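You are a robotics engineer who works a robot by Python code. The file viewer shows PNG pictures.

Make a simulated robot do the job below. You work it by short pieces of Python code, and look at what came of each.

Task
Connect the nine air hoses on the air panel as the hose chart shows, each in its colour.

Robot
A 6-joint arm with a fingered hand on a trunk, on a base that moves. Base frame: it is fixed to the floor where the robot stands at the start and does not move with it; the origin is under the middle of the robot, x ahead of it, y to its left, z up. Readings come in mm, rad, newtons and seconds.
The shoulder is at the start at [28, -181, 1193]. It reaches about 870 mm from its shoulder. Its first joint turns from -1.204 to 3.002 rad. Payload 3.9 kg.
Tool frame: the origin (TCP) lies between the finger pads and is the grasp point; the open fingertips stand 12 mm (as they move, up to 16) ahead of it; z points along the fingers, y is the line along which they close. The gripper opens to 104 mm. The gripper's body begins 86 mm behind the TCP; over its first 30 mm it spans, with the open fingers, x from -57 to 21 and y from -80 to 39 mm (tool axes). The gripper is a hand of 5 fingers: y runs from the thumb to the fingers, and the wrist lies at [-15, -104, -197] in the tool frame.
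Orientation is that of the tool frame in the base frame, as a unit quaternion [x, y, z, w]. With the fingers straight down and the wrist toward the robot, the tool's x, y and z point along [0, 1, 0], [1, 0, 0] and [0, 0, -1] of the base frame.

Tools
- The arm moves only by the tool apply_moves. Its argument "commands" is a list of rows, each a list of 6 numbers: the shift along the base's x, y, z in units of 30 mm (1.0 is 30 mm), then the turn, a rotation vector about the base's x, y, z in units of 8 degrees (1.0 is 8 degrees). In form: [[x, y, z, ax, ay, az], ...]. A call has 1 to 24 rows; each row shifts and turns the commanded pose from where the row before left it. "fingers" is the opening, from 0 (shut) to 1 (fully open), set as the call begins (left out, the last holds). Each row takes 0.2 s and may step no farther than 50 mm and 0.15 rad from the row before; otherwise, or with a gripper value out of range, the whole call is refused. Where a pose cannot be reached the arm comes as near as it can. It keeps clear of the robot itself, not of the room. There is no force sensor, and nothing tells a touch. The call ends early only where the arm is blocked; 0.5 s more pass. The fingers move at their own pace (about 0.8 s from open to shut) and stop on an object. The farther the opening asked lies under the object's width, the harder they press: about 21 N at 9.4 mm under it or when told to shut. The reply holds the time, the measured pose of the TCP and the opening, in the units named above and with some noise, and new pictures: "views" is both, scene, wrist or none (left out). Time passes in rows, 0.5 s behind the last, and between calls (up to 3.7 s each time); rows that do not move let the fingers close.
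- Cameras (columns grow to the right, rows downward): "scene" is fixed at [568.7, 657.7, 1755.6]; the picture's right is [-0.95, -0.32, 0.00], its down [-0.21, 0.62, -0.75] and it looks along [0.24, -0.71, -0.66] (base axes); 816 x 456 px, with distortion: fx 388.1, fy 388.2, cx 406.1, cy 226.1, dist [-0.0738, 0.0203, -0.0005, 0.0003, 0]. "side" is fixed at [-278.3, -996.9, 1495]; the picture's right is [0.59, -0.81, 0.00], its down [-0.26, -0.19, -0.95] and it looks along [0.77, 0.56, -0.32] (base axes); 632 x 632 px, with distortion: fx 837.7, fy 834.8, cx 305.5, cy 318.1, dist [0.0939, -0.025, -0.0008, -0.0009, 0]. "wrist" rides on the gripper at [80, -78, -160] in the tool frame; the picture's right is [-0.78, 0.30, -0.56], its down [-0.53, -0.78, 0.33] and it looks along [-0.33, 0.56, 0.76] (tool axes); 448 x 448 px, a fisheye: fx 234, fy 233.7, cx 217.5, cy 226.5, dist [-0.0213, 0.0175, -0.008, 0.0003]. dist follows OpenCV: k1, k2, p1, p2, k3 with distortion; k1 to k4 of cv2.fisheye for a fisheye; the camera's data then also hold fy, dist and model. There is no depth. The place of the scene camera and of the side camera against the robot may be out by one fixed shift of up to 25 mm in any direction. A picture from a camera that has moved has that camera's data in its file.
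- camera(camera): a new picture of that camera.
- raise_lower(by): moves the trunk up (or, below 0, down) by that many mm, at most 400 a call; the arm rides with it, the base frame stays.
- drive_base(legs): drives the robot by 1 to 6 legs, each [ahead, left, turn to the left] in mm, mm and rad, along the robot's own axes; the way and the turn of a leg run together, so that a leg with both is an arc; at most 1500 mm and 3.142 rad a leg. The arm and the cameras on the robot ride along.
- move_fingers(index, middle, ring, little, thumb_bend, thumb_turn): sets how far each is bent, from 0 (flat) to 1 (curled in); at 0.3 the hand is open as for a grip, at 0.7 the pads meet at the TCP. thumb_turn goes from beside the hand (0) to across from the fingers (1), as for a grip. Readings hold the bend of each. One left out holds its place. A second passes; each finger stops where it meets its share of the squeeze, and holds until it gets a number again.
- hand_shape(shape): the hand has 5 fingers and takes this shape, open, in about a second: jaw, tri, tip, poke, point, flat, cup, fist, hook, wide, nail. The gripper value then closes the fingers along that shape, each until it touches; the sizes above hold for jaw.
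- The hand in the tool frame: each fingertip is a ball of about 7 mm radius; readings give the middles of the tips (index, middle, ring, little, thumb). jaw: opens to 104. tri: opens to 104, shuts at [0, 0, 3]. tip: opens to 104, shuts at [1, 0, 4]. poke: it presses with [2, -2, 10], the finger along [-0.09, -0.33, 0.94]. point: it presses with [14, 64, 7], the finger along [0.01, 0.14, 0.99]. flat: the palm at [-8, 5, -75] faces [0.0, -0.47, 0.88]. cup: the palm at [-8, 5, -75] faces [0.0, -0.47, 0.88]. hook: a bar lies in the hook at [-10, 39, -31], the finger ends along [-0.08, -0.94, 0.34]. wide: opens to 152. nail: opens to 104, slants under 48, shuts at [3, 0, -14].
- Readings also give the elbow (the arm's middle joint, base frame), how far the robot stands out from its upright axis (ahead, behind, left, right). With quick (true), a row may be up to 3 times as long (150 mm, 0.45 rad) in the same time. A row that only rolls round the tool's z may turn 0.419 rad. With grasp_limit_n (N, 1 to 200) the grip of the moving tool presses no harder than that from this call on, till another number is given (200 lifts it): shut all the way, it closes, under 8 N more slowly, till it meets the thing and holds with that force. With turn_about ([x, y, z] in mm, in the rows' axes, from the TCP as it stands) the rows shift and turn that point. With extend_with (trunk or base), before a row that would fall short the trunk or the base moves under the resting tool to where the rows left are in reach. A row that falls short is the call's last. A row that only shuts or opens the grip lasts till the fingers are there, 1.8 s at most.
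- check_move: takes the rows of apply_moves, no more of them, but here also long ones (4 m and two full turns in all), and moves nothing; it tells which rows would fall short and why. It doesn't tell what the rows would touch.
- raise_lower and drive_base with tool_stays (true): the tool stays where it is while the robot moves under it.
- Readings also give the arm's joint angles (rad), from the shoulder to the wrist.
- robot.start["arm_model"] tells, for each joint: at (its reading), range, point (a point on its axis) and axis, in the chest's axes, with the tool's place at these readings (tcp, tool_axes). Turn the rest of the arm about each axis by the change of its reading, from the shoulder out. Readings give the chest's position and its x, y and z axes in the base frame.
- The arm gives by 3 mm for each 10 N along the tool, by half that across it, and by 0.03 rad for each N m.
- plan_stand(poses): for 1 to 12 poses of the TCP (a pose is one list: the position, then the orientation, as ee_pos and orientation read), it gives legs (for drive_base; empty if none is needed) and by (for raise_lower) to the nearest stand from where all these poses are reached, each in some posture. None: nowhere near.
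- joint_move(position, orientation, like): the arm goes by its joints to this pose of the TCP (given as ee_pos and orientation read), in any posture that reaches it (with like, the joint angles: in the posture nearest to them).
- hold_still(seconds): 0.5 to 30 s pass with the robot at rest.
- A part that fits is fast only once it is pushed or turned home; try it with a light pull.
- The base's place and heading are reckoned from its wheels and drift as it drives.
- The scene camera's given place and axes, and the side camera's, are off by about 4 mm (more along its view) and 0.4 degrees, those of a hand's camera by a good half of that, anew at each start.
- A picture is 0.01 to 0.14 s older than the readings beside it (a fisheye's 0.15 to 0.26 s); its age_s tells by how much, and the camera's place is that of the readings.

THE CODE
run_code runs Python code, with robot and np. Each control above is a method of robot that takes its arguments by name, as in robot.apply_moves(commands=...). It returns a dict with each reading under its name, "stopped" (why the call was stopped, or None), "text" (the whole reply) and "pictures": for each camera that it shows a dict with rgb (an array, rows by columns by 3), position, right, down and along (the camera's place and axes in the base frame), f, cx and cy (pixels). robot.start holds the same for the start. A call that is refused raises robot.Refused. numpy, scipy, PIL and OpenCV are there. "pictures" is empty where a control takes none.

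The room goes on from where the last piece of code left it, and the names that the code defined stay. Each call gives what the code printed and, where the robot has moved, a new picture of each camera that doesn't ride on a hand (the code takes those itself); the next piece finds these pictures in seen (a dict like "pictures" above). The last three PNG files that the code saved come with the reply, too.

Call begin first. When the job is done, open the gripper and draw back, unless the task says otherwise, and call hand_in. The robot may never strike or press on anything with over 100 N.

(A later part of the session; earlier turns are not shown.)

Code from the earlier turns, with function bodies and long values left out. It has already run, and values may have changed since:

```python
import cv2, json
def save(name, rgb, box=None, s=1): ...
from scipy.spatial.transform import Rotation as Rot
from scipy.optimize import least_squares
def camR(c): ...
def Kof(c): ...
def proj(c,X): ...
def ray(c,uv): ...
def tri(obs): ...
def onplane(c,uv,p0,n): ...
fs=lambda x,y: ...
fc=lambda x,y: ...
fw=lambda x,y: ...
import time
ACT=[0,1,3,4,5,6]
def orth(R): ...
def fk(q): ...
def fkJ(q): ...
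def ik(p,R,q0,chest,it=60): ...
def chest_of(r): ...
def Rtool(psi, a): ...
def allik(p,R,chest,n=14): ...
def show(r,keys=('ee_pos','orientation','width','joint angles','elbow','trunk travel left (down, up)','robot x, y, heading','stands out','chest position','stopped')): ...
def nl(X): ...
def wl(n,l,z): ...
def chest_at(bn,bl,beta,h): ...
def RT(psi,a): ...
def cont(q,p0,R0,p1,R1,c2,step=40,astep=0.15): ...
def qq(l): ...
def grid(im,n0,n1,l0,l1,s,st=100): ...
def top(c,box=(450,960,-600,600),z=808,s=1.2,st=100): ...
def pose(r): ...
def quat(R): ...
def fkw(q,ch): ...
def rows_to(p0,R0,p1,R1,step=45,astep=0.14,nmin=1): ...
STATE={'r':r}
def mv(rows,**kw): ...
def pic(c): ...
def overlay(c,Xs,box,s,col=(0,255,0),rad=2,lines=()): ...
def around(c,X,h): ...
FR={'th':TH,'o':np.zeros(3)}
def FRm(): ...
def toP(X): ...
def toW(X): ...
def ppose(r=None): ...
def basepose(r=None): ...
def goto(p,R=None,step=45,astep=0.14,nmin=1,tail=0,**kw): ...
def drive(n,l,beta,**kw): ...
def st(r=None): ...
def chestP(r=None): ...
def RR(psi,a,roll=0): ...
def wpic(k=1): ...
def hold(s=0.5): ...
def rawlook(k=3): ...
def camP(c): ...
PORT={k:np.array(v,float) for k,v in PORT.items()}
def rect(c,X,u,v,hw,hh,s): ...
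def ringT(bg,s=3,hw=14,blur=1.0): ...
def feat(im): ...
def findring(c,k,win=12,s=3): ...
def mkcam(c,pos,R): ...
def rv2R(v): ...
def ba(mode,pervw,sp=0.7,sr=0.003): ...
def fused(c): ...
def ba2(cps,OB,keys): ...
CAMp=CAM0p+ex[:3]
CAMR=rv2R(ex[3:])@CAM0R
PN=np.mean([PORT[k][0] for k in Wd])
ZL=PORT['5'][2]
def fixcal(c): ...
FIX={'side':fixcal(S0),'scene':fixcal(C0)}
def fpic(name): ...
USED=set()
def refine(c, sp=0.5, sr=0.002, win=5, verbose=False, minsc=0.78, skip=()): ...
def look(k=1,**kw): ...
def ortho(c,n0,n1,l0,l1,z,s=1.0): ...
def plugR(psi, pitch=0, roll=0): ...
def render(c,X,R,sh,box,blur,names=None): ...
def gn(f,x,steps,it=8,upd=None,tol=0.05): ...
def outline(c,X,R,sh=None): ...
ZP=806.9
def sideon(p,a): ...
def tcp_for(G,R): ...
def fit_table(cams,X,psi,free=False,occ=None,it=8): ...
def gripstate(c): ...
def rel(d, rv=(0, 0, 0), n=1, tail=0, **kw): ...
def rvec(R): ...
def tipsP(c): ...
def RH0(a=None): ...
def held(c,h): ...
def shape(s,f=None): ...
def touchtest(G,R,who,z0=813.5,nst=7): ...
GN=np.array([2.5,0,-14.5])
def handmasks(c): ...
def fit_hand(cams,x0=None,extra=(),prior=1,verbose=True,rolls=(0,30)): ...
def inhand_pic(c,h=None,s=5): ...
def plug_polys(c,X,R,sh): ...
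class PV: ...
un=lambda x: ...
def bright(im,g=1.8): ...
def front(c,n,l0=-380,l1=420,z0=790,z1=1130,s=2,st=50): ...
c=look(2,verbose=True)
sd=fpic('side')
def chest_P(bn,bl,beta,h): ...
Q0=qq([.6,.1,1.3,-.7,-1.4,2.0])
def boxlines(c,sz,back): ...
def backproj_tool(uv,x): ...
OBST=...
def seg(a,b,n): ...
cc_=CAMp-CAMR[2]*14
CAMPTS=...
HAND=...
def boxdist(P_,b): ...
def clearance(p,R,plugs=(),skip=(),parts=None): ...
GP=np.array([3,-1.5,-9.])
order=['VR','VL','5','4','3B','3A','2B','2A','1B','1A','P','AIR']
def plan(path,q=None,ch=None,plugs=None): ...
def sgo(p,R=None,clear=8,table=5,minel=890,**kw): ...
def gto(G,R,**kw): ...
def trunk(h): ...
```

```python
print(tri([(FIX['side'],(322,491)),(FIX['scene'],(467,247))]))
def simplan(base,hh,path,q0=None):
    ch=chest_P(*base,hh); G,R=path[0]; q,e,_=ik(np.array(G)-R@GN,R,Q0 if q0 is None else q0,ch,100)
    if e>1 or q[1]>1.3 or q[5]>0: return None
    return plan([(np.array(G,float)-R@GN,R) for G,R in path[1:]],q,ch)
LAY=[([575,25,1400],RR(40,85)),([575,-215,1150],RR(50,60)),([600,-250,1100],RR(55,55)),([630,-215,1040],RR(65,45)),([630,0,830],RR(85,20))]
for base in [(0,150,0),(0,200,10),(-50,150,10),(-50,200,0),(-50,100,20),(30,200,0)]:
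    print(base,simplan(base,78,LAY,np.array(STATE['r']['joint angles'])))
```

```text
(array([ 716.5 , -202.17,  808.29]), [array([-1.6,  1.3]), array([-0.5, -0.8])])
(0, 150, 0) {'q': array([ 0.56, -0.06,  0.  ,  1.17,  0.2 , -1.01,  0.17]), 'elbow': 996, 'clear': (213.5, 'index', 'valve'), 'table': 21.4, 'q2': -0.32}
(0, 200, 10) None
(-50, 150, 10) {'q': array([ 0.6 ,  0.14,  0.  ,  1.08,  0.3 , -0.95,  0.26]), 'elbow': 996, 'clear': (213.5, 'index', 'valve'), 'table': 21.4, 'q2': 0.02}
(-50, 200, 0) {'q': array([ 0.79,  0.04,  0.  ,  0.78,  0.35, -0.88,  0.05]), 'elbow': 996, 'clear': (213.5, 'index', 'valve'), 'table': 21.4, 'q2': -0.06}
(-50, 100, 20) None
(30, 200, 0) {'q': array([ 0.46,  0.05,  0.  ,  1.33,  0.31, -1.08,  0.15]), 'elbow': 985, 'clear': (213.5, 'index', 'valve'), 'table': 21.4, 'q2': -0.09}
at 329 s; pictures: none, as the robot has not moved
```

```python
gto([770,-200,1410],RR(15,85),astep=.05,step=12)
drive(10,190,5); st()
gto([615,10,1405],RR(30,85),astep=.05,step=12); hold(4); st()
```

```text
base [ 15.6 190.1   4.9]
tcp [ 594.71 -163.91 1405.8 ] w 7.1 q [ 0.95  0.28  2.   -0.41 -1.53  1.75] elbow [ 327.26  -55.92 1108.1 ] trunk -377.0
tcp [ 628.25   18.46 1400.4 ] w 7.1 q [ 0.99 -0.14  2.   -0.33 -1.46  1.49] elbow [ 329.74   78.38 1112.6 ] trunk -377.0
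at 345 s; pictures: scene, side
```

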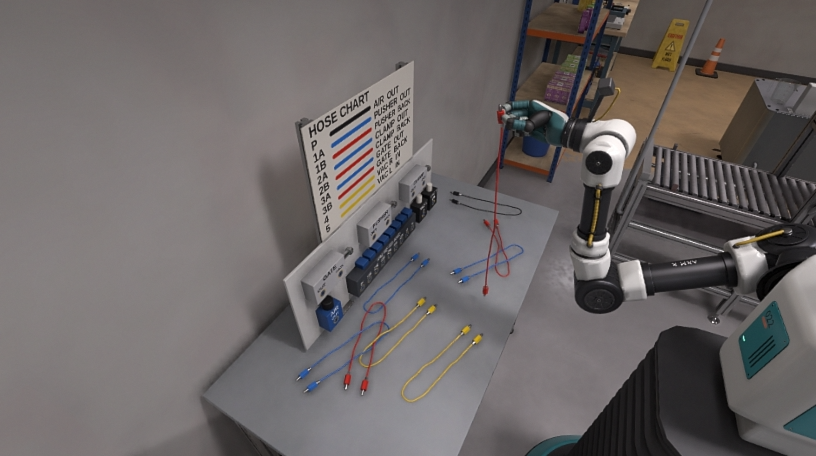

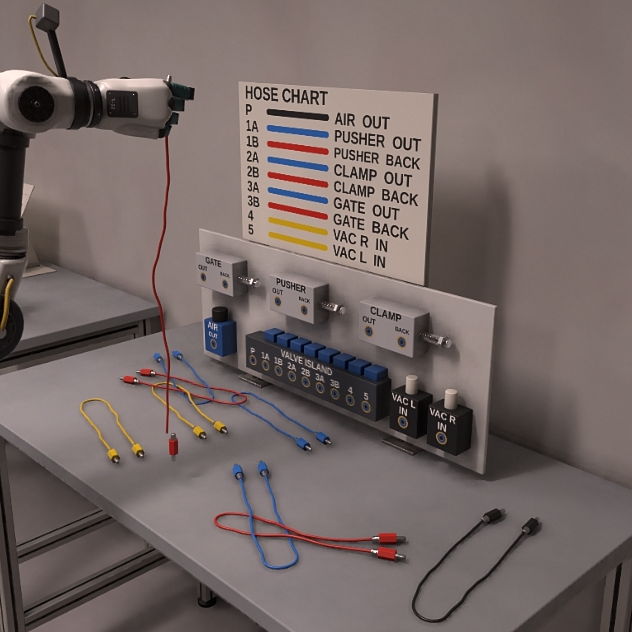

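```python
print(tri([(FIX['side'],(173,459)),(FIX['scene'],(485,297))]))
kw=dict(astep=.06,step=12)
gto([610,15,1366],RR(30,85),**kw)
gto([590,-190,1160],RR(50,60),**kw)
sd=fpic('side'); save('a.png',sd['rgb'],(100,330,450,630),3); st()
```

```text
(array([579.07,  -0.48, 837.07]), [array([-1.8,  1.1]), array([-0.7, -0.9])])
Traceback (most recent call last):
  File "code54", line 5, in <module>
    gto([590,-190,1160],RR(50,60),**kw)
    ~~~^^^^^^^^^^^^^^^^^^^^^^^^^^^^^^^^
  File "code50", line 23, in gto
    def gto(G,R,**kw): return sgo(np.array(G,float)-R@GN,R,**kw)
                              ~~~^^^^^^^^^^^^^^^^^^^^^^^^^^^^^^^
  File "code50", line 19, in sgo
    if o is None or o['clear'][0]<clear or o['table']<table or o['elbow']<minel or o['q2']<-0.2: raise Exception(f'unsafe/unreachable {np.round(p)} {o}')
                                                                                                 ^^^^^^^^^^^^^^^^^^^^^^^^^^^^^^^^^^^^^^^^^^^^^^^^^^^^^^^^
Exception: unsafe/unreachable [ 597. -181. 1151.] None
at 350 s; pictures: scene, side
```

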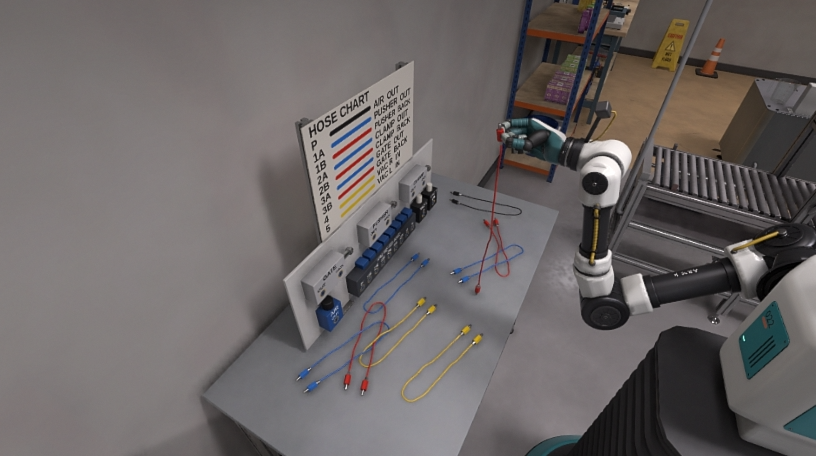

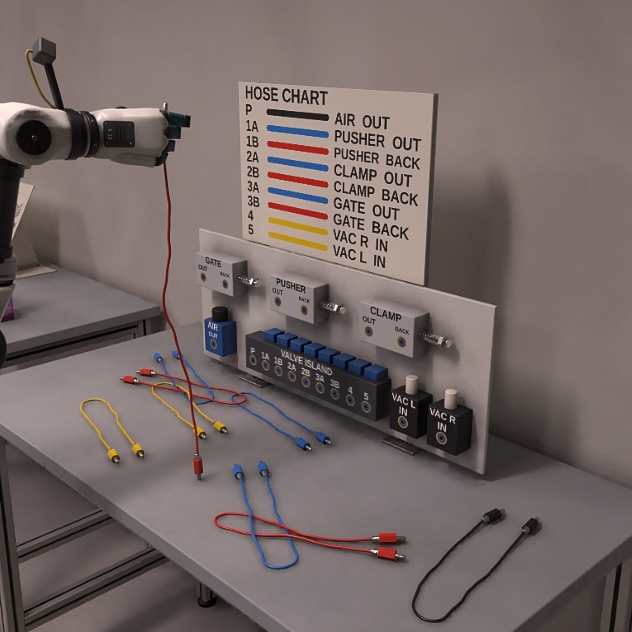

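```python
print(tri([(FIX['side'],(199,479)),(FIX['scene'],(477,295))]))
for ps,a in [(50,60),(30,60),(20,50),(10,50),(30,45)]:
    path=[([575,-170,1180],RR(ps,a)),([560,-215,1120],RR(ps,a-10)),([600,-235,1070],RR(ps,a-15)),([635,-195,1020],RR(ps+10,30)),([635,0,830],RR(85,20))]
    print(ps,a,[ (lambda o:o and o['q'][ACT].round(1).tolist())(plan([(np.array(G)-R@GN,R) for G,R in path[:k]])) for k in range(1,6)])
```

```text
(array([609.63, -26.55, 799.59]), [array([-1.6,  1. ]), array([-0.6, -0.8])])
50 60 [None, None, None, None, None]
30 60 [[0.2, 1.0, 2.2, 0.3, -1.2, 2.0], None, None, None, None]
20 50 [[0.5, 0.6, 2.1, 0.1, -1.7, 1.7], [0.3, 0.8, 2.1, 0.2, -1.6, 1.7], [0.4, 0.6, 1.8, 0.1, -1.5, 1.5], [0.5, 0.4, 1.6, 0.0, -1.4, 1.3], [0.4, 0.1, 1.3, 0.3, -1.1, 0.2]]
10 50 [[0.6, 0.4, 2.1, -0.2, -1.7, 1.6], [0.4, 0.6, 2.0, -0.0, -1.7, 1.7], [0.5, 0.5, 1.8, -0.1, -1.6, 1.6], [0.5, 0.4, 1.6, -0.1, -1.5, 1.4], [0.4, 0.1, 1.3, 0.3, -1.1, 0.2]]
30 45 [[0.5, 0.7, 2.1, 0.3, -1.6, 1.6], [0.3, 0.9, 2.1, 0.4, -1.5, 1.6], [0.4, 0.7, 1.8, 0.3, -1.5, 1.4], [0.5, 0.5, 1.7, 0.2, -1.3, 1.1], [0.4, 0.1, 1.3, 0.3, -1.1, 0.2]]
at 350 s; pictures: none, as the robot has not moved
```

```python
gto([560,-190,1180],RR(20,50),**kw); gto([540,-245,1115],RR(20,40),**kw); hold(1)
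def tops(box=(450,960,-600,600),s=1.2): return np.vstack([top(fpic('side'),box,803,s),top(fpic('scene'),box,803,s)])
save('a.png',tops((450,900,-450,250),1.5)); st()
```

```text
tcp [ 546.53 -239.24 1102.3 ] w 6.8 q [-0.09  1.34  2.15  0.46 -1.27  2.23] elbow [  95.76 -309.94 1193.8 ] trunk -377.0
at 364 s; pictures: scene, side, a.png
```

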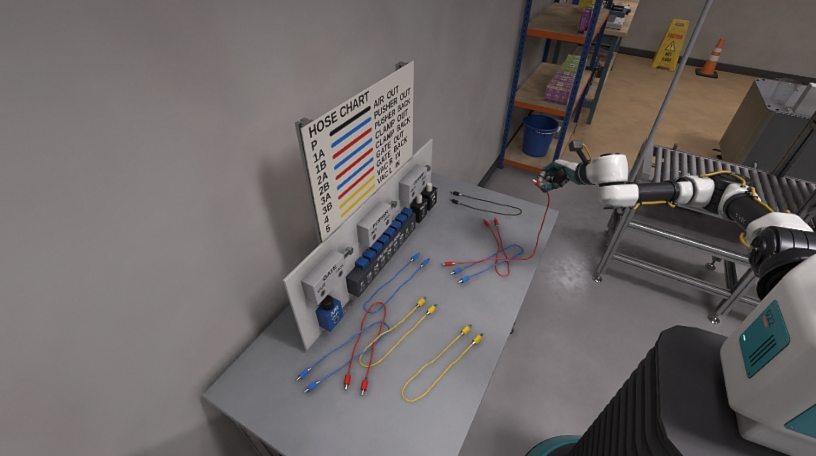

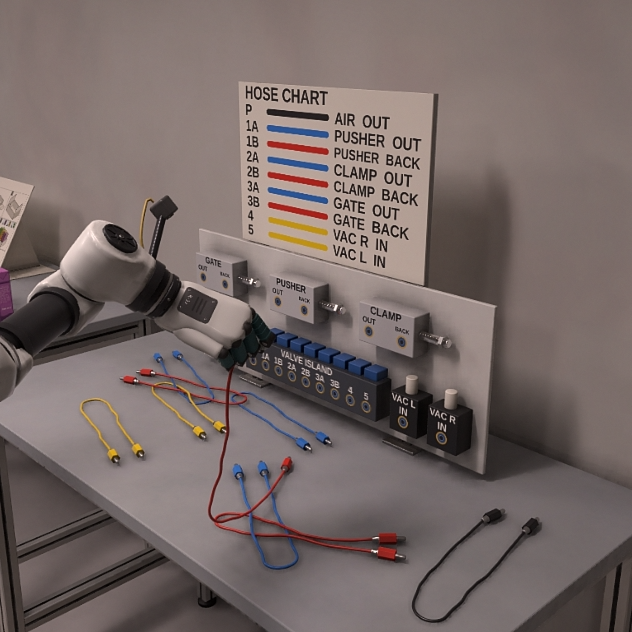

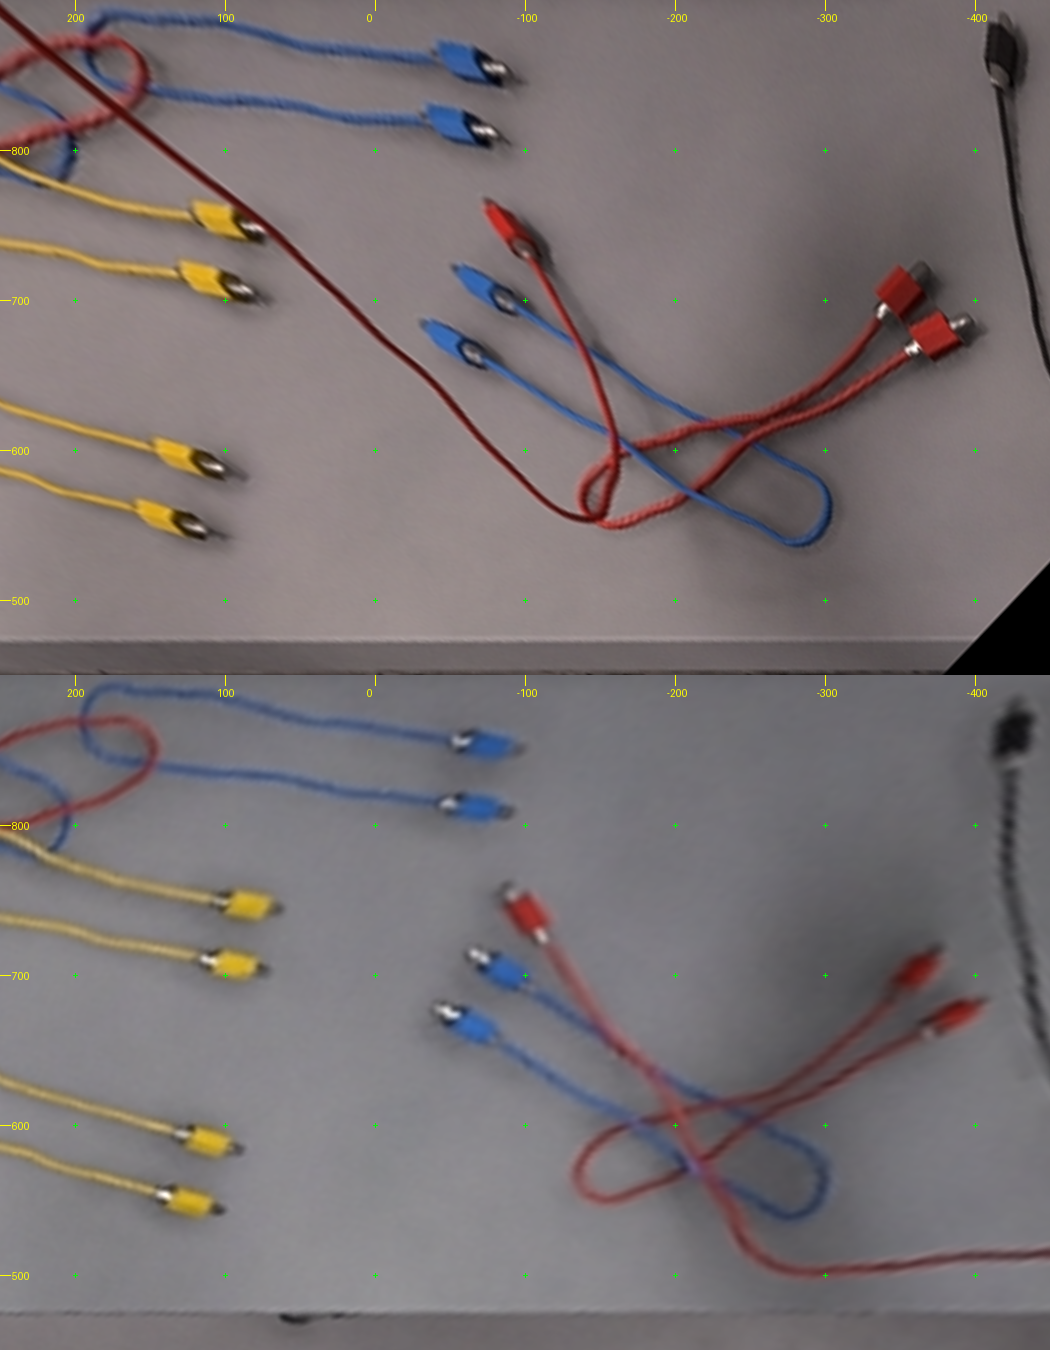

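```python
gto([560,-200,1060],RR(20,35),**kw); st()
gto([560,-100,920],RR(60,25),**kw); st()
gto([550,20,835],RR(100,22),**kw); hold(1); st()
save('a.png',tops((450,900,-450,250),1.5))
```

```text
tcp [ 566.46 -197.51 1045.4 ] w 6.5 q [ 0.28  0.58  2.    0.04 -1.58  1.58] elbow [ 163.44 -161.43 1012.  ] trunk -377.0
tcp [560.93 -97.96 903.8 ] w 6.6 q [ 0.15  0.41  1.87  0.28 -1.23  0.88] elbow [ 127.52 -116.83  977.2 ] trunk -377.0
tcp [548.65  25.98 821.1 ] w 6.5 q [ 0.23  0.2   1.65  0.57 -1.23  0.05] elbow [148.59 -47.22 960.7 ] trunk -377.0
at 374 s; pictures: scene, side, a.png
```

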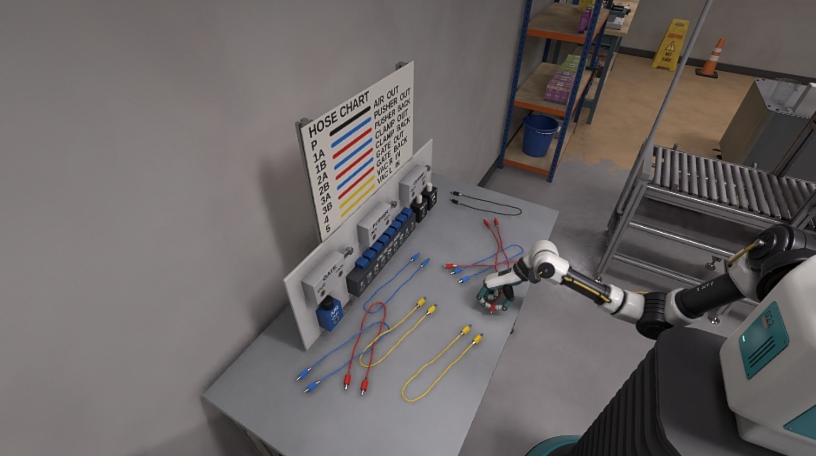

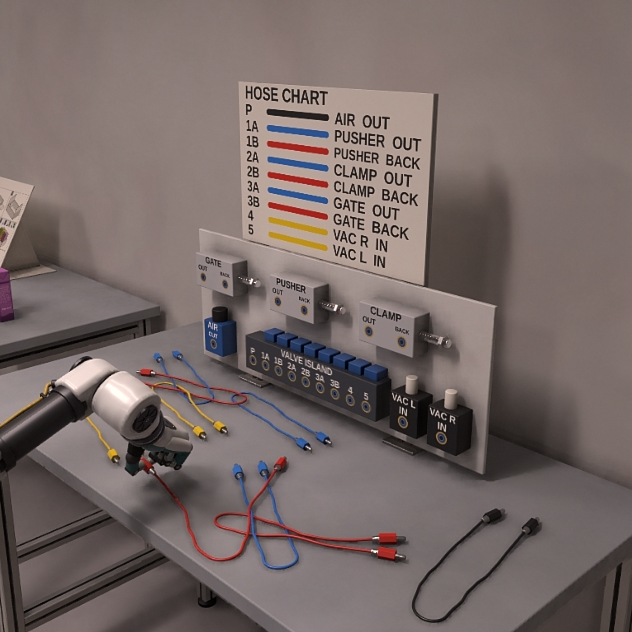

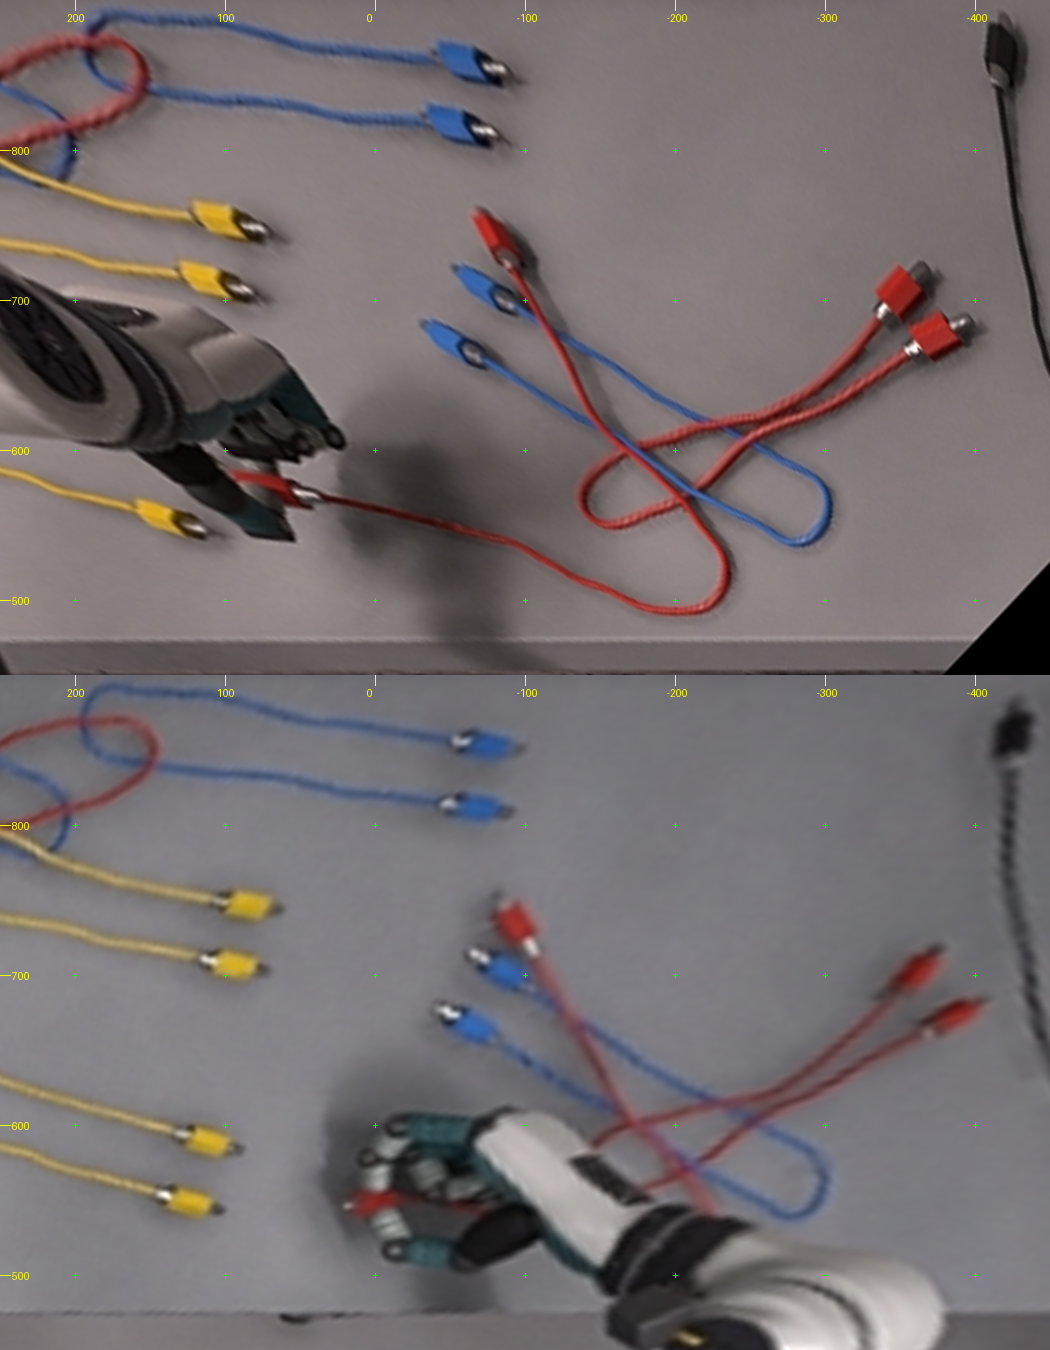

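```python
def reloc(raws,win=14,minsc=.75):
    for it in range(2):
        cs=[camP(c) for c in raws]; base=[fused(c) for c in cs]; obs=[]
        for c,(p,R) in zip(cs,base):
            c0=mkcam(c,p+R@CAMp,CAMR@R.T)
            obs.append([(k,f[0]) for k in PORT if k not in USED for f in [findring(c0,k,win if it==0 else 5)] if f and f[1]>minsc])
        if sum(map(len,obs))<3: print('too few rings',obs); return
        piv=np.array([700,ppose()[0][1],0])
        def res(x):
            Rz=rv2R([0,0,x[2]]); out=[]; pv=x[3:].reshape(-1,6)
            for c,(p,R),ob,e in zip(cs,base,obs,pv):
                p1=Rz@(p-piv)+piv+[x[0],x[1],0]+e[:3]; R1=rv2R(e[3:])@Rz@R; cc=mkcam(c,p1+R1@CAMp,CAMR@R1.T)
                out+=[(proj(cc,PORT[k])[0]-uv)/.07 for k,uv in ob]
            return np.concatenate(out+[x[:2]/10,[x[2]/.015],(pv[:,:3]/.45).ravel(),(pv[:,3:]/.0018).ravel()])
        s=least_squares(res,np.zeros(3+6*len(cs)),loss='soft_l1',x_scale='jac'); x=s.x
        # new panel coords = Rz(old-piv)+piv+t
        Wp=toW(piv); FR['th']-=x[2]; FR['o']=Wp-FRm()@(piv+[x[0],x[1],0])
        print('reloc',x[:2],round(np.degrees(x[2]),2),[len(o) for o in obs],'maxres',round(np.abs(s.fun[:2*sum(map(len,obs))]).max()*.07,2))
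reloc([rawlook(2)])
c=look(1,verbose=True); h=fit_hand([c],[0,0,-6,0,4,0],prior=.1); ims=[bright(inhand_pic(c,h))]
R=RR(90,31); gto([560,20,835],R); c=look(1); Xh,Rh=held(c,h); print(Xh,Rh[:,0])
rel([0,0,812-Xh[2]],n=3); c=look(1); rel([0,0,807.3-held(c,h)[0][2]],n=4); c=look(1); print(held(c,h)[0],c['width'])
h=fit_hand([c],[0,0,-6,0,-8,0],prior=.1); ims.append(bright(inhand_pic(c,h)))
rel([0,0,25],n=3); c=look(1); h=fit_hand([c],h['x'],prior=.1); ims.append(bright(inhand_pic(c,h))); print(c['width'])
save('a.png',np.hstack(ims))
```

```text
reloc [-0.69 -1.07] -0.01 [11] maxres 0.07
reloc [-0.01 -0.01] -0.0 [11] maxres 0.07
rings ['VL', 'P', '1A', '1B', '2A', '2B', '3A', '3B', '4', '5'] shift [-0.04  0.01  0.07] [ 0.13 -0.03 -0.01] max res px 0.08
inhand [-0.29  0.62 -4.75 -3.75 11.2  -4.17] sd [0.09 0.23 0.49 0.49 0.77 1.18] rms [6.3]
[557.13  21.38 831.96] [0.07 0.92 0.38]
[558.01  21.09 810.02] 6.2
inhand [-0.14  1.96 -1.   -6.65 -4.61 -2.77] sd [0.06 0.22 0.46 0.17 0.25 1.05] rms [4.6]
inhand [-1.15  2.44  0.03 -8.77 -6.05 -1.69] sd [0.08 0.25 0.55 0.43 0.75 1.04] rms [6.2]
6.3
at 383 s; pictures: scene, side, a.png
```

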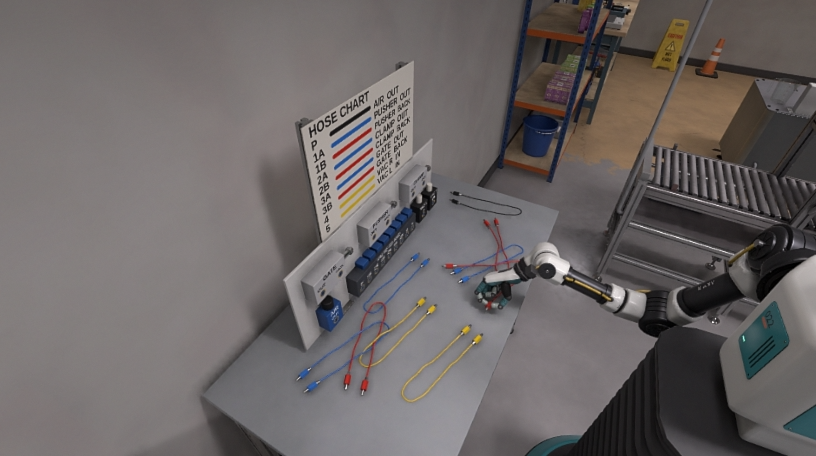

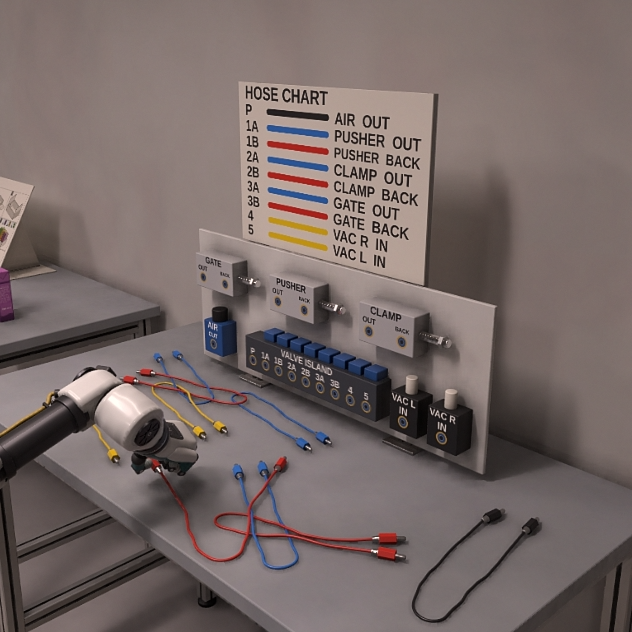

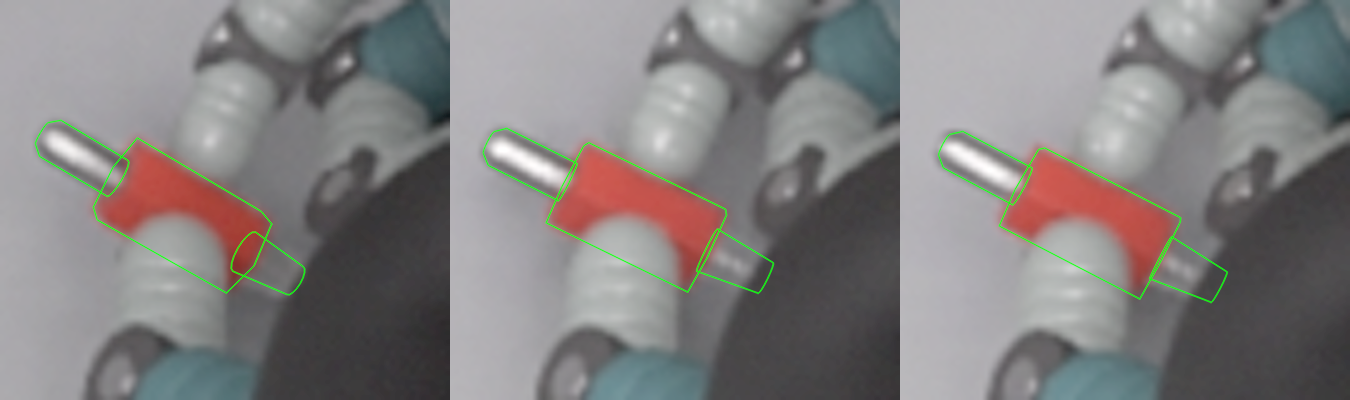

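```python
R=RR(95,25); gto([560,20,830],R); c=look(1); rel([0,0,814.5-gripstate(c)[2]],n=3)
mv([[0]*6]*2,fingers=0.23); rel([0,0,60],n=3)
def margin(q,pts):
    m=min((q[1]+0.15)/.25,(1.15-q[1])/.25,(q[3]-.25)/.35,(2.45-q[3])/.2,(1.98+q[5])/.2,(-q[5]-.25)/.3,(2.95-abs(q[6]))/.3,(2.8-abs(q[4]))/.3,(min(pts[2][2],pts[4][2])-890)/30)
    return m
def stands(poses,ns=(175,),ls=None,betas=range(-40,51,10),hs=(0,80),top=5):
    out=[]; l0=np.mean([p[1] for p,R in poses])
    for bn in ns:
        for b in betas:
            for hh in hs:
                for bl in (ls if ls is not None else l0+np.arange(-100,701,100)):
                    ch=chest_P(bn,bl,b,hh); q=Q0.copy(); m=9
                    if max(np.linalg.norm(p+R@[-15,-104,-197]-ch[0]-ch[1]@[40,-178,2]) for p,R in poses)>720: continue
                    for p,R in poses:
                        q,e,pp=ik(p,R,q,ch,40)
                        m=min(m,margin(q,pp) if e<1 else -9)
                        if m<-1: break
                    if m>-1: out.append((round(m,2),bn,round(bl),b,hh,q[ACT].round(1).tolist()))
    return sorted(out,reverse=True)[:top]
def gp(G,R): return (np.array(G,float)-R@GN,R)
t0=time.time()
print(stands([gp([553,133,807],RR(-104,26))],ns=(175,100)))
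print(stands([gp([712,100,807],RR(-100,26))]))
print(stands([gp([712,100,807],RR(80,0)),gp([700,50,830],RR(130,0)),gp([700,50,807],RR(170,0))],ns=(175,100)))
print(stands([gp([712,100,807],RR(80,0)),gp([750,-100,850],RR(0,0)),gp([780,-200,807],RR(-70,0))],ns=(175,)))
print(time.time()-t0)
```

```text
[]
[]
[(np.float64(1.65), 175, 365, 10, 80, [0.5, 0.6, 1.1, 1.2, -1.5, -1.5]), (np.float64(1.44), 100, 265, 20, 80, [0.5, 0.6, 1.1, 1.1, -1.4, -1.3]), (np.float64(1.34), 175, 265, 20, 80, [0.2, 0.7, 1.5, 1.3, -1.3, -1.1]), (np.float64(1.3), 100, 165, 30, 80, [0.3, 0.6, 1.4, 1.2, -1.3, -1.1]), (np.float64(1.2), 100, -35, 50, 80, [0.1, 0.7, 1.6, 1.0, -1.1, -0.6])]
[]
12.560049057006836
at 387 s; pictures: scene, side
```

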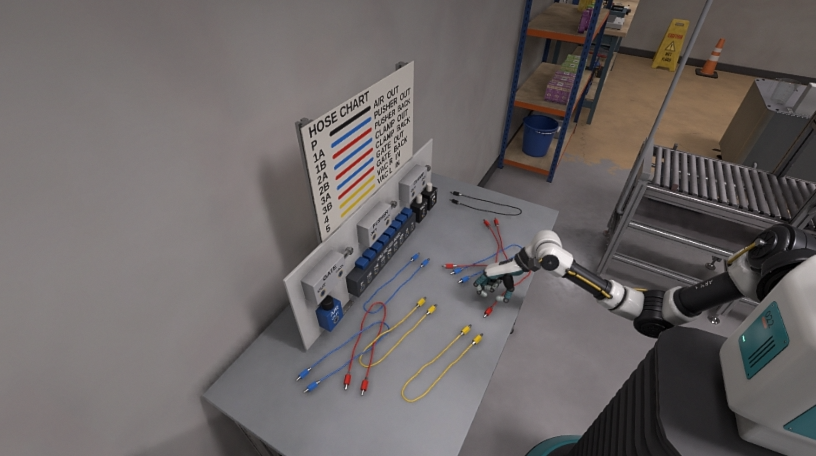

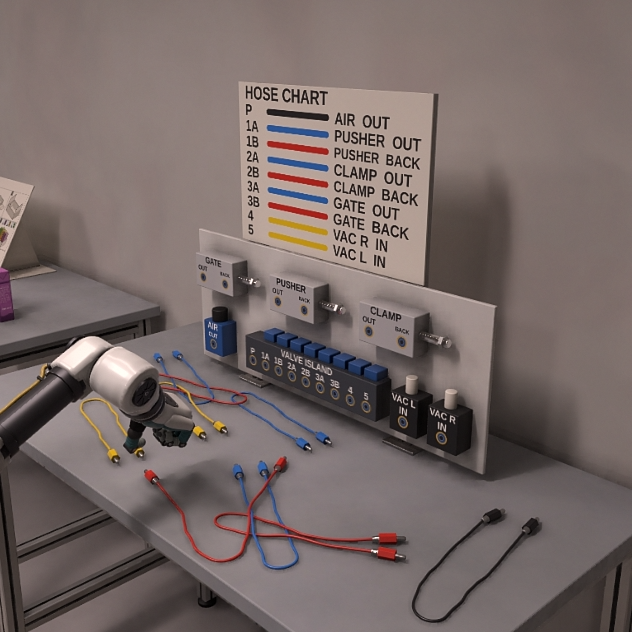

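```python
def colmask(im,col):
    f=im.astype(np.float32); R_,G_,B_=f[...,0],f[...,1],f[...,2]; s=f.sum(2)+20
    if col=='red': return (R_-np.maximum(G_,B_))/s>.14
    if col=='blue': return ((B_-R_)/s>.17)&((B_-G_)/s>.07)
    if col=='yellow': return ((G_-B_)/s>.12)&((R_-B_)/s>.15)
    return f.mean(2)<0.5*np.median(f.mean(2))
def coarse(c,X,psi,col,rad=22):
    s=2; box=(X[0]-45,X[0]+45,X[1]-45,X[1]+45); im=ortho(c,*box,ZP,s); m=colmask(im,col).astype(np.float32); best=(-9,)
    a=(np.arange(80)-39.5)/s; Lg,Ng=np.meshgrid(-a,-a)
    for ps in psi+np.arange(-40,41,5):
        u=Ng*np.cos(np.radians(ps))+Lg*np.sin(np.radians(ps)); v=-Ng*np.sin(np.radians(ps))+Lg*np.cos(np.radians(ps))
        T=((abs(u)<12)&(abs(v)<7)).astype(np.float32); T=T/T.sum(); O=((abs(u)<15)&(abs(v)<12)&((abs(u)>13)|(abs(v)>9))).astype(np.float32); T-=O/O.sum()
        M=cv2.filter2D(m,-1,T); yy,xx=np.mgrid[:M.shape[0],:M.shape[1]]; M[np.hypot(yy-90,xx-90)>rad*s]=-9
        j,i=np.unravel_index(M.argmax(),M.shape)
        if M[j,i]>best[0]: best=(float(M[j,i]),np.array([box[1]-j/s,box[3]-i/s,ZP]),ps)
    return best
def hd(psi): return np.array([np.cos(np.radians(psi)),np.sin(np.radians(psi)),0])
PK={}
def survey(X,psi,col,a=27,rev=False,f=0.2,dz=45,dback=50):
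    X=np.array([X[0],X[1],ZP],float); ph=psi+(180 if rev else 0); R=RR(ph,a); G=X-hd(ph)*dback+[0,0,dz]
    p,R0=ppose()
    if np.linalg.norm((p+R0@GN-G)[:2])>60 or np.linalg.norm(rvec(R@R0.T))>.4:
        if p[2]<880: sgo([p[0],p[1],900],R0,table=-5,clear=0)
        gto([G[0],G[1],max(905,G[2])],R,fingers=f)
    gto(G,R,fingers=f); c=look(2,sp=.7)
    sc,X1,ps1=coarse(c,X,psi,col); X2,ps2,pr,rms=fit_table([c],X1,ps1)
    Xf,psf,prf,rmsf=fit_table([c],X2,ps2,free=True)
    print('plug',X2,round(ps2,1),'score',round(sc,2),'rms',rms,'| free',Xf,round(psf,1),prf,'rings',len(c['ob']))
    PK.update(X=X2,psi=ps2,col=col,a=a,rev=rev,c=c)
    return np.hstack([bright(overlay(c,[],around(c,X2,50),4,lines=outline(c,X2,plugR(ps2))),1.3),top(c,(X2[0]-100,X2[0]+100,X2[1]-100,X2[1]+100),804,2,50)])
def grab(back=3,force=10,dz=0.3,lift=30,roll=0,side=0):
    X,psi,a,rev=PK['X'],PK['psi'],PK['a'],PK['rev']; ph=psi+(180 if rev else 0); R=RR(ph,a,roll); G=X-hd(psi)*back+hd(ph+90)*side
    gto(G+[0,0,32],R,clear=2); gto(G+[0,0,16],R,clear=2,table=-3); c=look(1,sp=.7)
    rel(G+[0,0,6]-gripstate(c),rvec(R@c['tR'].T),n=2); c=look(1,sp=.7)
    rel(G+[0,0,dz]-gripstate(c),n=3); c0=look(1,sp=.7)
    mv([[0]*6],fingers=0.0,grasp_limit_n=force); c1=look(1,sp=.7)
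    print('tips before',(tipsP(c0)-X)@plugR(psi),'after',((tipsP(c1)-X)@plugR(psi)).ravel(),'w',c1['width'])
    rel([0,0,lift],n=max(2,int(lift/8))); c2=look(2); print('width',c2['width']); PK['c1']=c1; PK['c2']=c2
    return np.hstack([bright(inhand_pic(x),1.3) for x in (c0,c1,c2)])
def vs(*ims):
    W=max(i.shape[1] for i in ims); return np.vstack([np.pad(i,((0,0),(0,W-i.shape[1]),(0,0))) for i in ims])
print(stands([gp([553,133,807],RR(76,0)),gp([553,90,900],RR(76,0)),gp([620,100,1100],RR(130,-30)),gp([680,100,1400],RR(180,-70))],ns=(175,100,25),hs=(80,),betas=range(-10,41,10)))
```

```text
[(np.float64(1.76), 25, 503, 0, 80, [1.5, 0.6, 1.1, 1.2, -1.6, -1.9]), (np.float64(1.56), 25, 403, 10, 80, [1.2, 0.8, 1.6, 1.2, -1.5, -1.5]), (np.float64(1.49), 175, 503, -10, 80, [1.2, 0.7, 1.7, 1.5, -1.6, -1.5]), (np.float64(1.47), 100, 603, -10, 80, [1.6, 0.6, 0.8, 1.3, -1.7, -2.1]), (np.float64(1.37), 100, 503, 0, 80, [1.2, 0.8, 1.5, 1.5, -1.6, -1.6])]
at 387 s; pictures: none, as the robot has not moved
```

```python
gto([560,0,960],RR(80,15)); drive(25,400,10); reloc([rawlook(2)])
save('a.png',survey([553,133],-104,'yellow',a=0,rev=True))
```

```text
base [ 26.9 395.9  10.5]
reloc [-1.76  1.62] -0.05 [10] maxres 0.09
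reloc [-0.02 -0.  ] 0.0 [10] maxres 0.1
plug [548.96 128.79 806.9 ] -107.0 score 0.98 rms [4.3] | free [548.91 128.7  807.09] -107.6 [1.4 5. ] rings 12
at 395 s; pictures: scene, side, a.png
```

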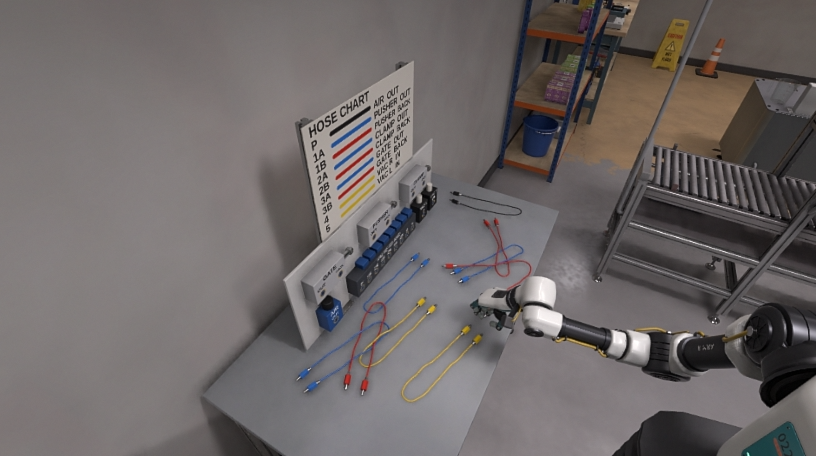

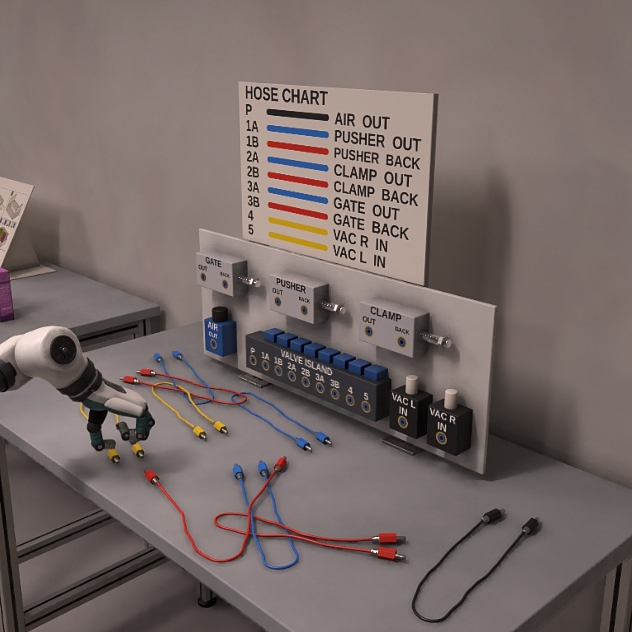

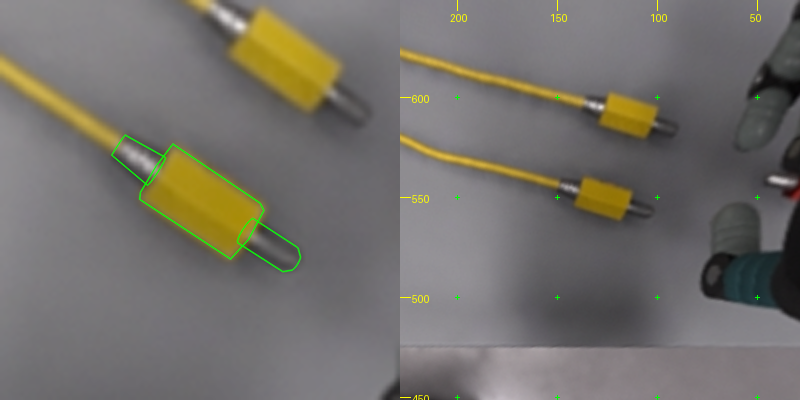

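```python
save('a.png',grab(back=2,force=10))
```

```text
tips before [[ -1.8   16.64   0.71]
 [ -2.39 -18.47   2.23]] after [ -2.51  11.71   0.09  -2.61 -14.19   1.69] w 11.3
width 10.3
at 404 s; pictures: scene, side, a.png
```

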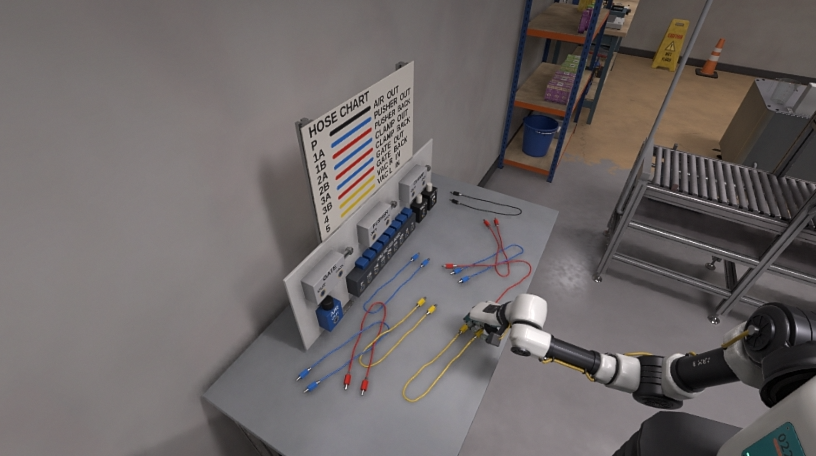

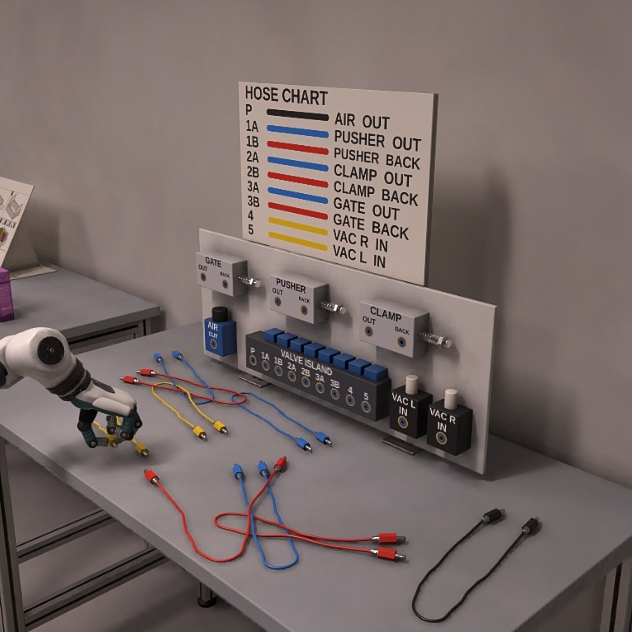

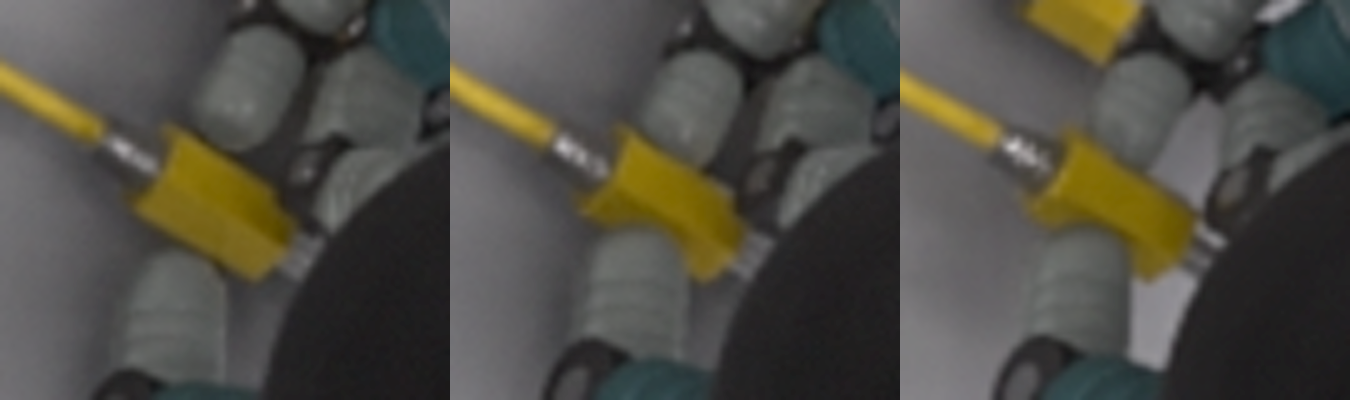

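```python
def path(pts,**k):
    o=plan([gp(G,R) for G,R in pts])
    if o is None: raise Exception('path unreachable: '+str([plan([gp(G,R) for G,R in pts[:i+1]]) is not None for i in range(len(pts))]))
    kk_=dict(astep=.06,step=14); kk_.update(k)
    for G,R in pts:
        r=gto(G,R,**kk_)
        if r['width']<4 and not k.get('fingers'): print('LOST at',G); return False
    return True
path([([590,160,950],RR(100,-15)),([630,160,1150],RR(140,-45)),([670,130,1415],RR(180,-70))]); hold(3); st()
```

```text
tcp [ 685.1   128.06 1413.  ] w 9.7 q [ 1.27  0.67  1.62  1.15 -1.59 -1.46] elbow [ 360.26   67.73 1219.1 ] trunk -375.0
at 418 s; pictures: scene, side
```

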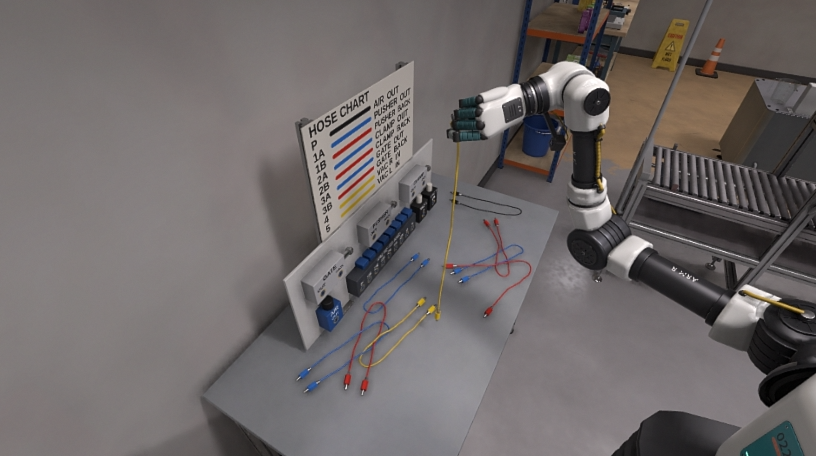

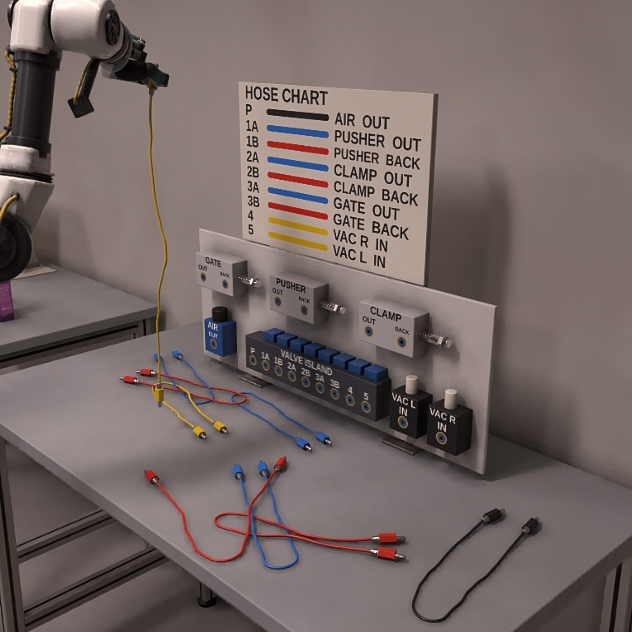

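```python
LAY=[([790,-200,1410],RR(180,-70)),([790,-200,1360],RR(180,-70)),([640,-230,1170],RR(180,-45)),([660,-260,1000],RR(180,-20)),([800,-280,830],RR(185,0)),([800,-280,808],RR(185,0))]
print(stands([gp(*x) for x in LAY],ns=(170,120),hs=(80,),betas=range(-10,41,10),ls=range(-200,301,50)))
```

```text
[]
at 418 s; pictures: none, as the robot has not moved
```

```python
def margins(base,hh,pts,q=None):
    ch=chest_P(*base,hh); q=np.array(STATE['r']['joint angles']) if q is None else q; out=[]
    for G,R in pts:
        qn,e,pp=ik(*gp(G,R),q,ch,80); out.append(f'{margin(qn,pp):.1f}{qn[ACT].round(1).tolist()}' if e<1 else 'X')
        if e<1: q=qn
    return out
for base in [(170,0,10),(170,50,0),(170,-100,20),(170,-50,10),(120,-50,10)]:
    print(base,margins(base,78,LAY))
```

```text
(170, 0, 10) ['1.7[1.2, 0.5, 1.9, 1.0, -1.6, -1.3]', '2.2[1.0, 0.6, 2.0, 1.1, -1.5, -1.3]', 'X', '0.3[0.1, 1.1, 2.0, 1.5, -1.2, -1.1]', 'X', 'X']
(170, 50, 0) ['1.7[1.3, 0.4, 1.7, 1.0, -1.6, -1.5]', '2.0[1.1, 0.4, 1.8, 1.1, -1.6, -1.5]', '-0.1[0.4, 1.2, 2.2, 1.6, -1.1, -1.1]', '1.5[0.5, 0.7, 1.8, 1.3, -1.7, -1.3]', 'X', 'X']
(170, -100, 20) ['1.1[1.2, 0.5, 2.0, 0.8, -1.8, -1.2]', '1.7[1.0, 0.6, 2.1, 0.8, -1.6, -1.1]', 'X', 'X', '1.0[0.9, 0.4, 0.6, 0.9, -1.6, -1.7]', 'X']
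(170, -50, 10) ['1.3[1.2, 0.3, 1.9, 0.8, -1.7, -1.3]', '1.7[1.1, 0.4, 2.0, 0.9, -1.6, -1.3]', 'X', '1.3[0.2, 0.8, 2.1, 1.3, -1.4, -1.0]', 'X', 'X']
(120, -50, 10) ['1.7[1.3, 0.3, 1.7, 0.8, -1.6, -1.4]', '1.9[1.1, 0.3, 1.8, 0.8, -1.6, -1.4]', '0.7[0.5, 0.9, 2.3, 1.2, -1.4, -0.9]', '1.8[0.4, 0.6, 1.9, 1.2, -1.6, -1.1]', 'X', 'X']
at 418 s; pictures: none, as the robot has not moved
```

```python
LAY=[([790,-190,1410],RR(180,-70)),([790,-190,1360],RR(180,-70)),([670,-200,1190],RR(185,-45)),([670,-240,1000],RR(185,-20)),([785,-270,830],RR(175,-10)),([785,-270,812],RR(175,-10))]
for base in [(170,0,10),(170,50,0),(170,-30,10),(170,0,5)]:
    print(base,margins(base,78,LAY))
```

```text
(170, 0, 10) ['1.6[1.2, 0.5, 1.9, 1.0, -1.7, -1.3]', '2.2[1.0, 0.6, 2.0, 1.0, -1.5, -1.3]', '-1.0[0.3, 1.4, 2.3, 1.6, -0.9, -1.0]', '1.0[0.3, 0.9, 2.0, 1.5, -1.4, -1.2]', '1.6[0.8, 0.4, 0.8, 1.0, -1.5, -1.7]', '1.3[0.8, 0.4, 0.7, 1.0, -1.4, -1.8]']
(170, 50, 0) ['1.6[1.3, 0.3, 1.7, 1.0, -1.7, -1.5]', '2.0[1.1, 0.4, 1.8, 1.0, -1.6, -1.5]', '1.5[0.7, 0.8, 2.1, 1.5, -1.5, -1.2]', '1.0[0.5, 0.6, 1.8, 1.3, -1.8, -1.4]', 'X', 'X']
(170, -30, 10) ['1.4[1.2, 0.4, 1.9, 0.9, -1.7, -1.3]', '1.8[1.1, 0.4, 2.0, 0.9, -1.6, -1.3]', '0.5[0.5, 1.0, 2.3, 1.4, -1.3, -0.9]', '1.5[0.3, 0.8, 2.0, 1.4, -1.5, -1.1]', '1.9[0.7, 0.4, 0.9, 0.9, -1.5, -1.6]', '1.6[0.7, 0.4, 0.8, 0.9, -1.4, -1.7]']
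(170, 0, 5) ['1.4[1.3, 0.3, 1.8, 0.9, -1.7, -1.4]', '1.8[1.1, 0.4, 1.9, 0.9, -1.6, -1.4]', '1.0[0.6, 0.8, 2.3, 1.4, -1.5, -1.0]', '1.5[0.4, 0.6, 1.9, 1.3, -1.7, -1.2]', '0.9[0.9, 0.3, 0.6, 0.9, -1.4, -1.8]', 'X']
at 418 s; pictures: none, as the robot has not moved
```

```python
gto([600,150,1415],RR(180,-70),astep=.06,step=12); drive(168,-20,8); hold(12); st()
```

```text
base [159.3  -6.1   8.1]
tcp [ 738.82 -277.93 1413.2 ] w 9.3 q [ 1.13  0.82  1.96  1.27 -1.55 -1.21] elbow [ 448.26 -394.68 1199.2 ] trunk -375.0
at 440 s; pictures: scene, side
```

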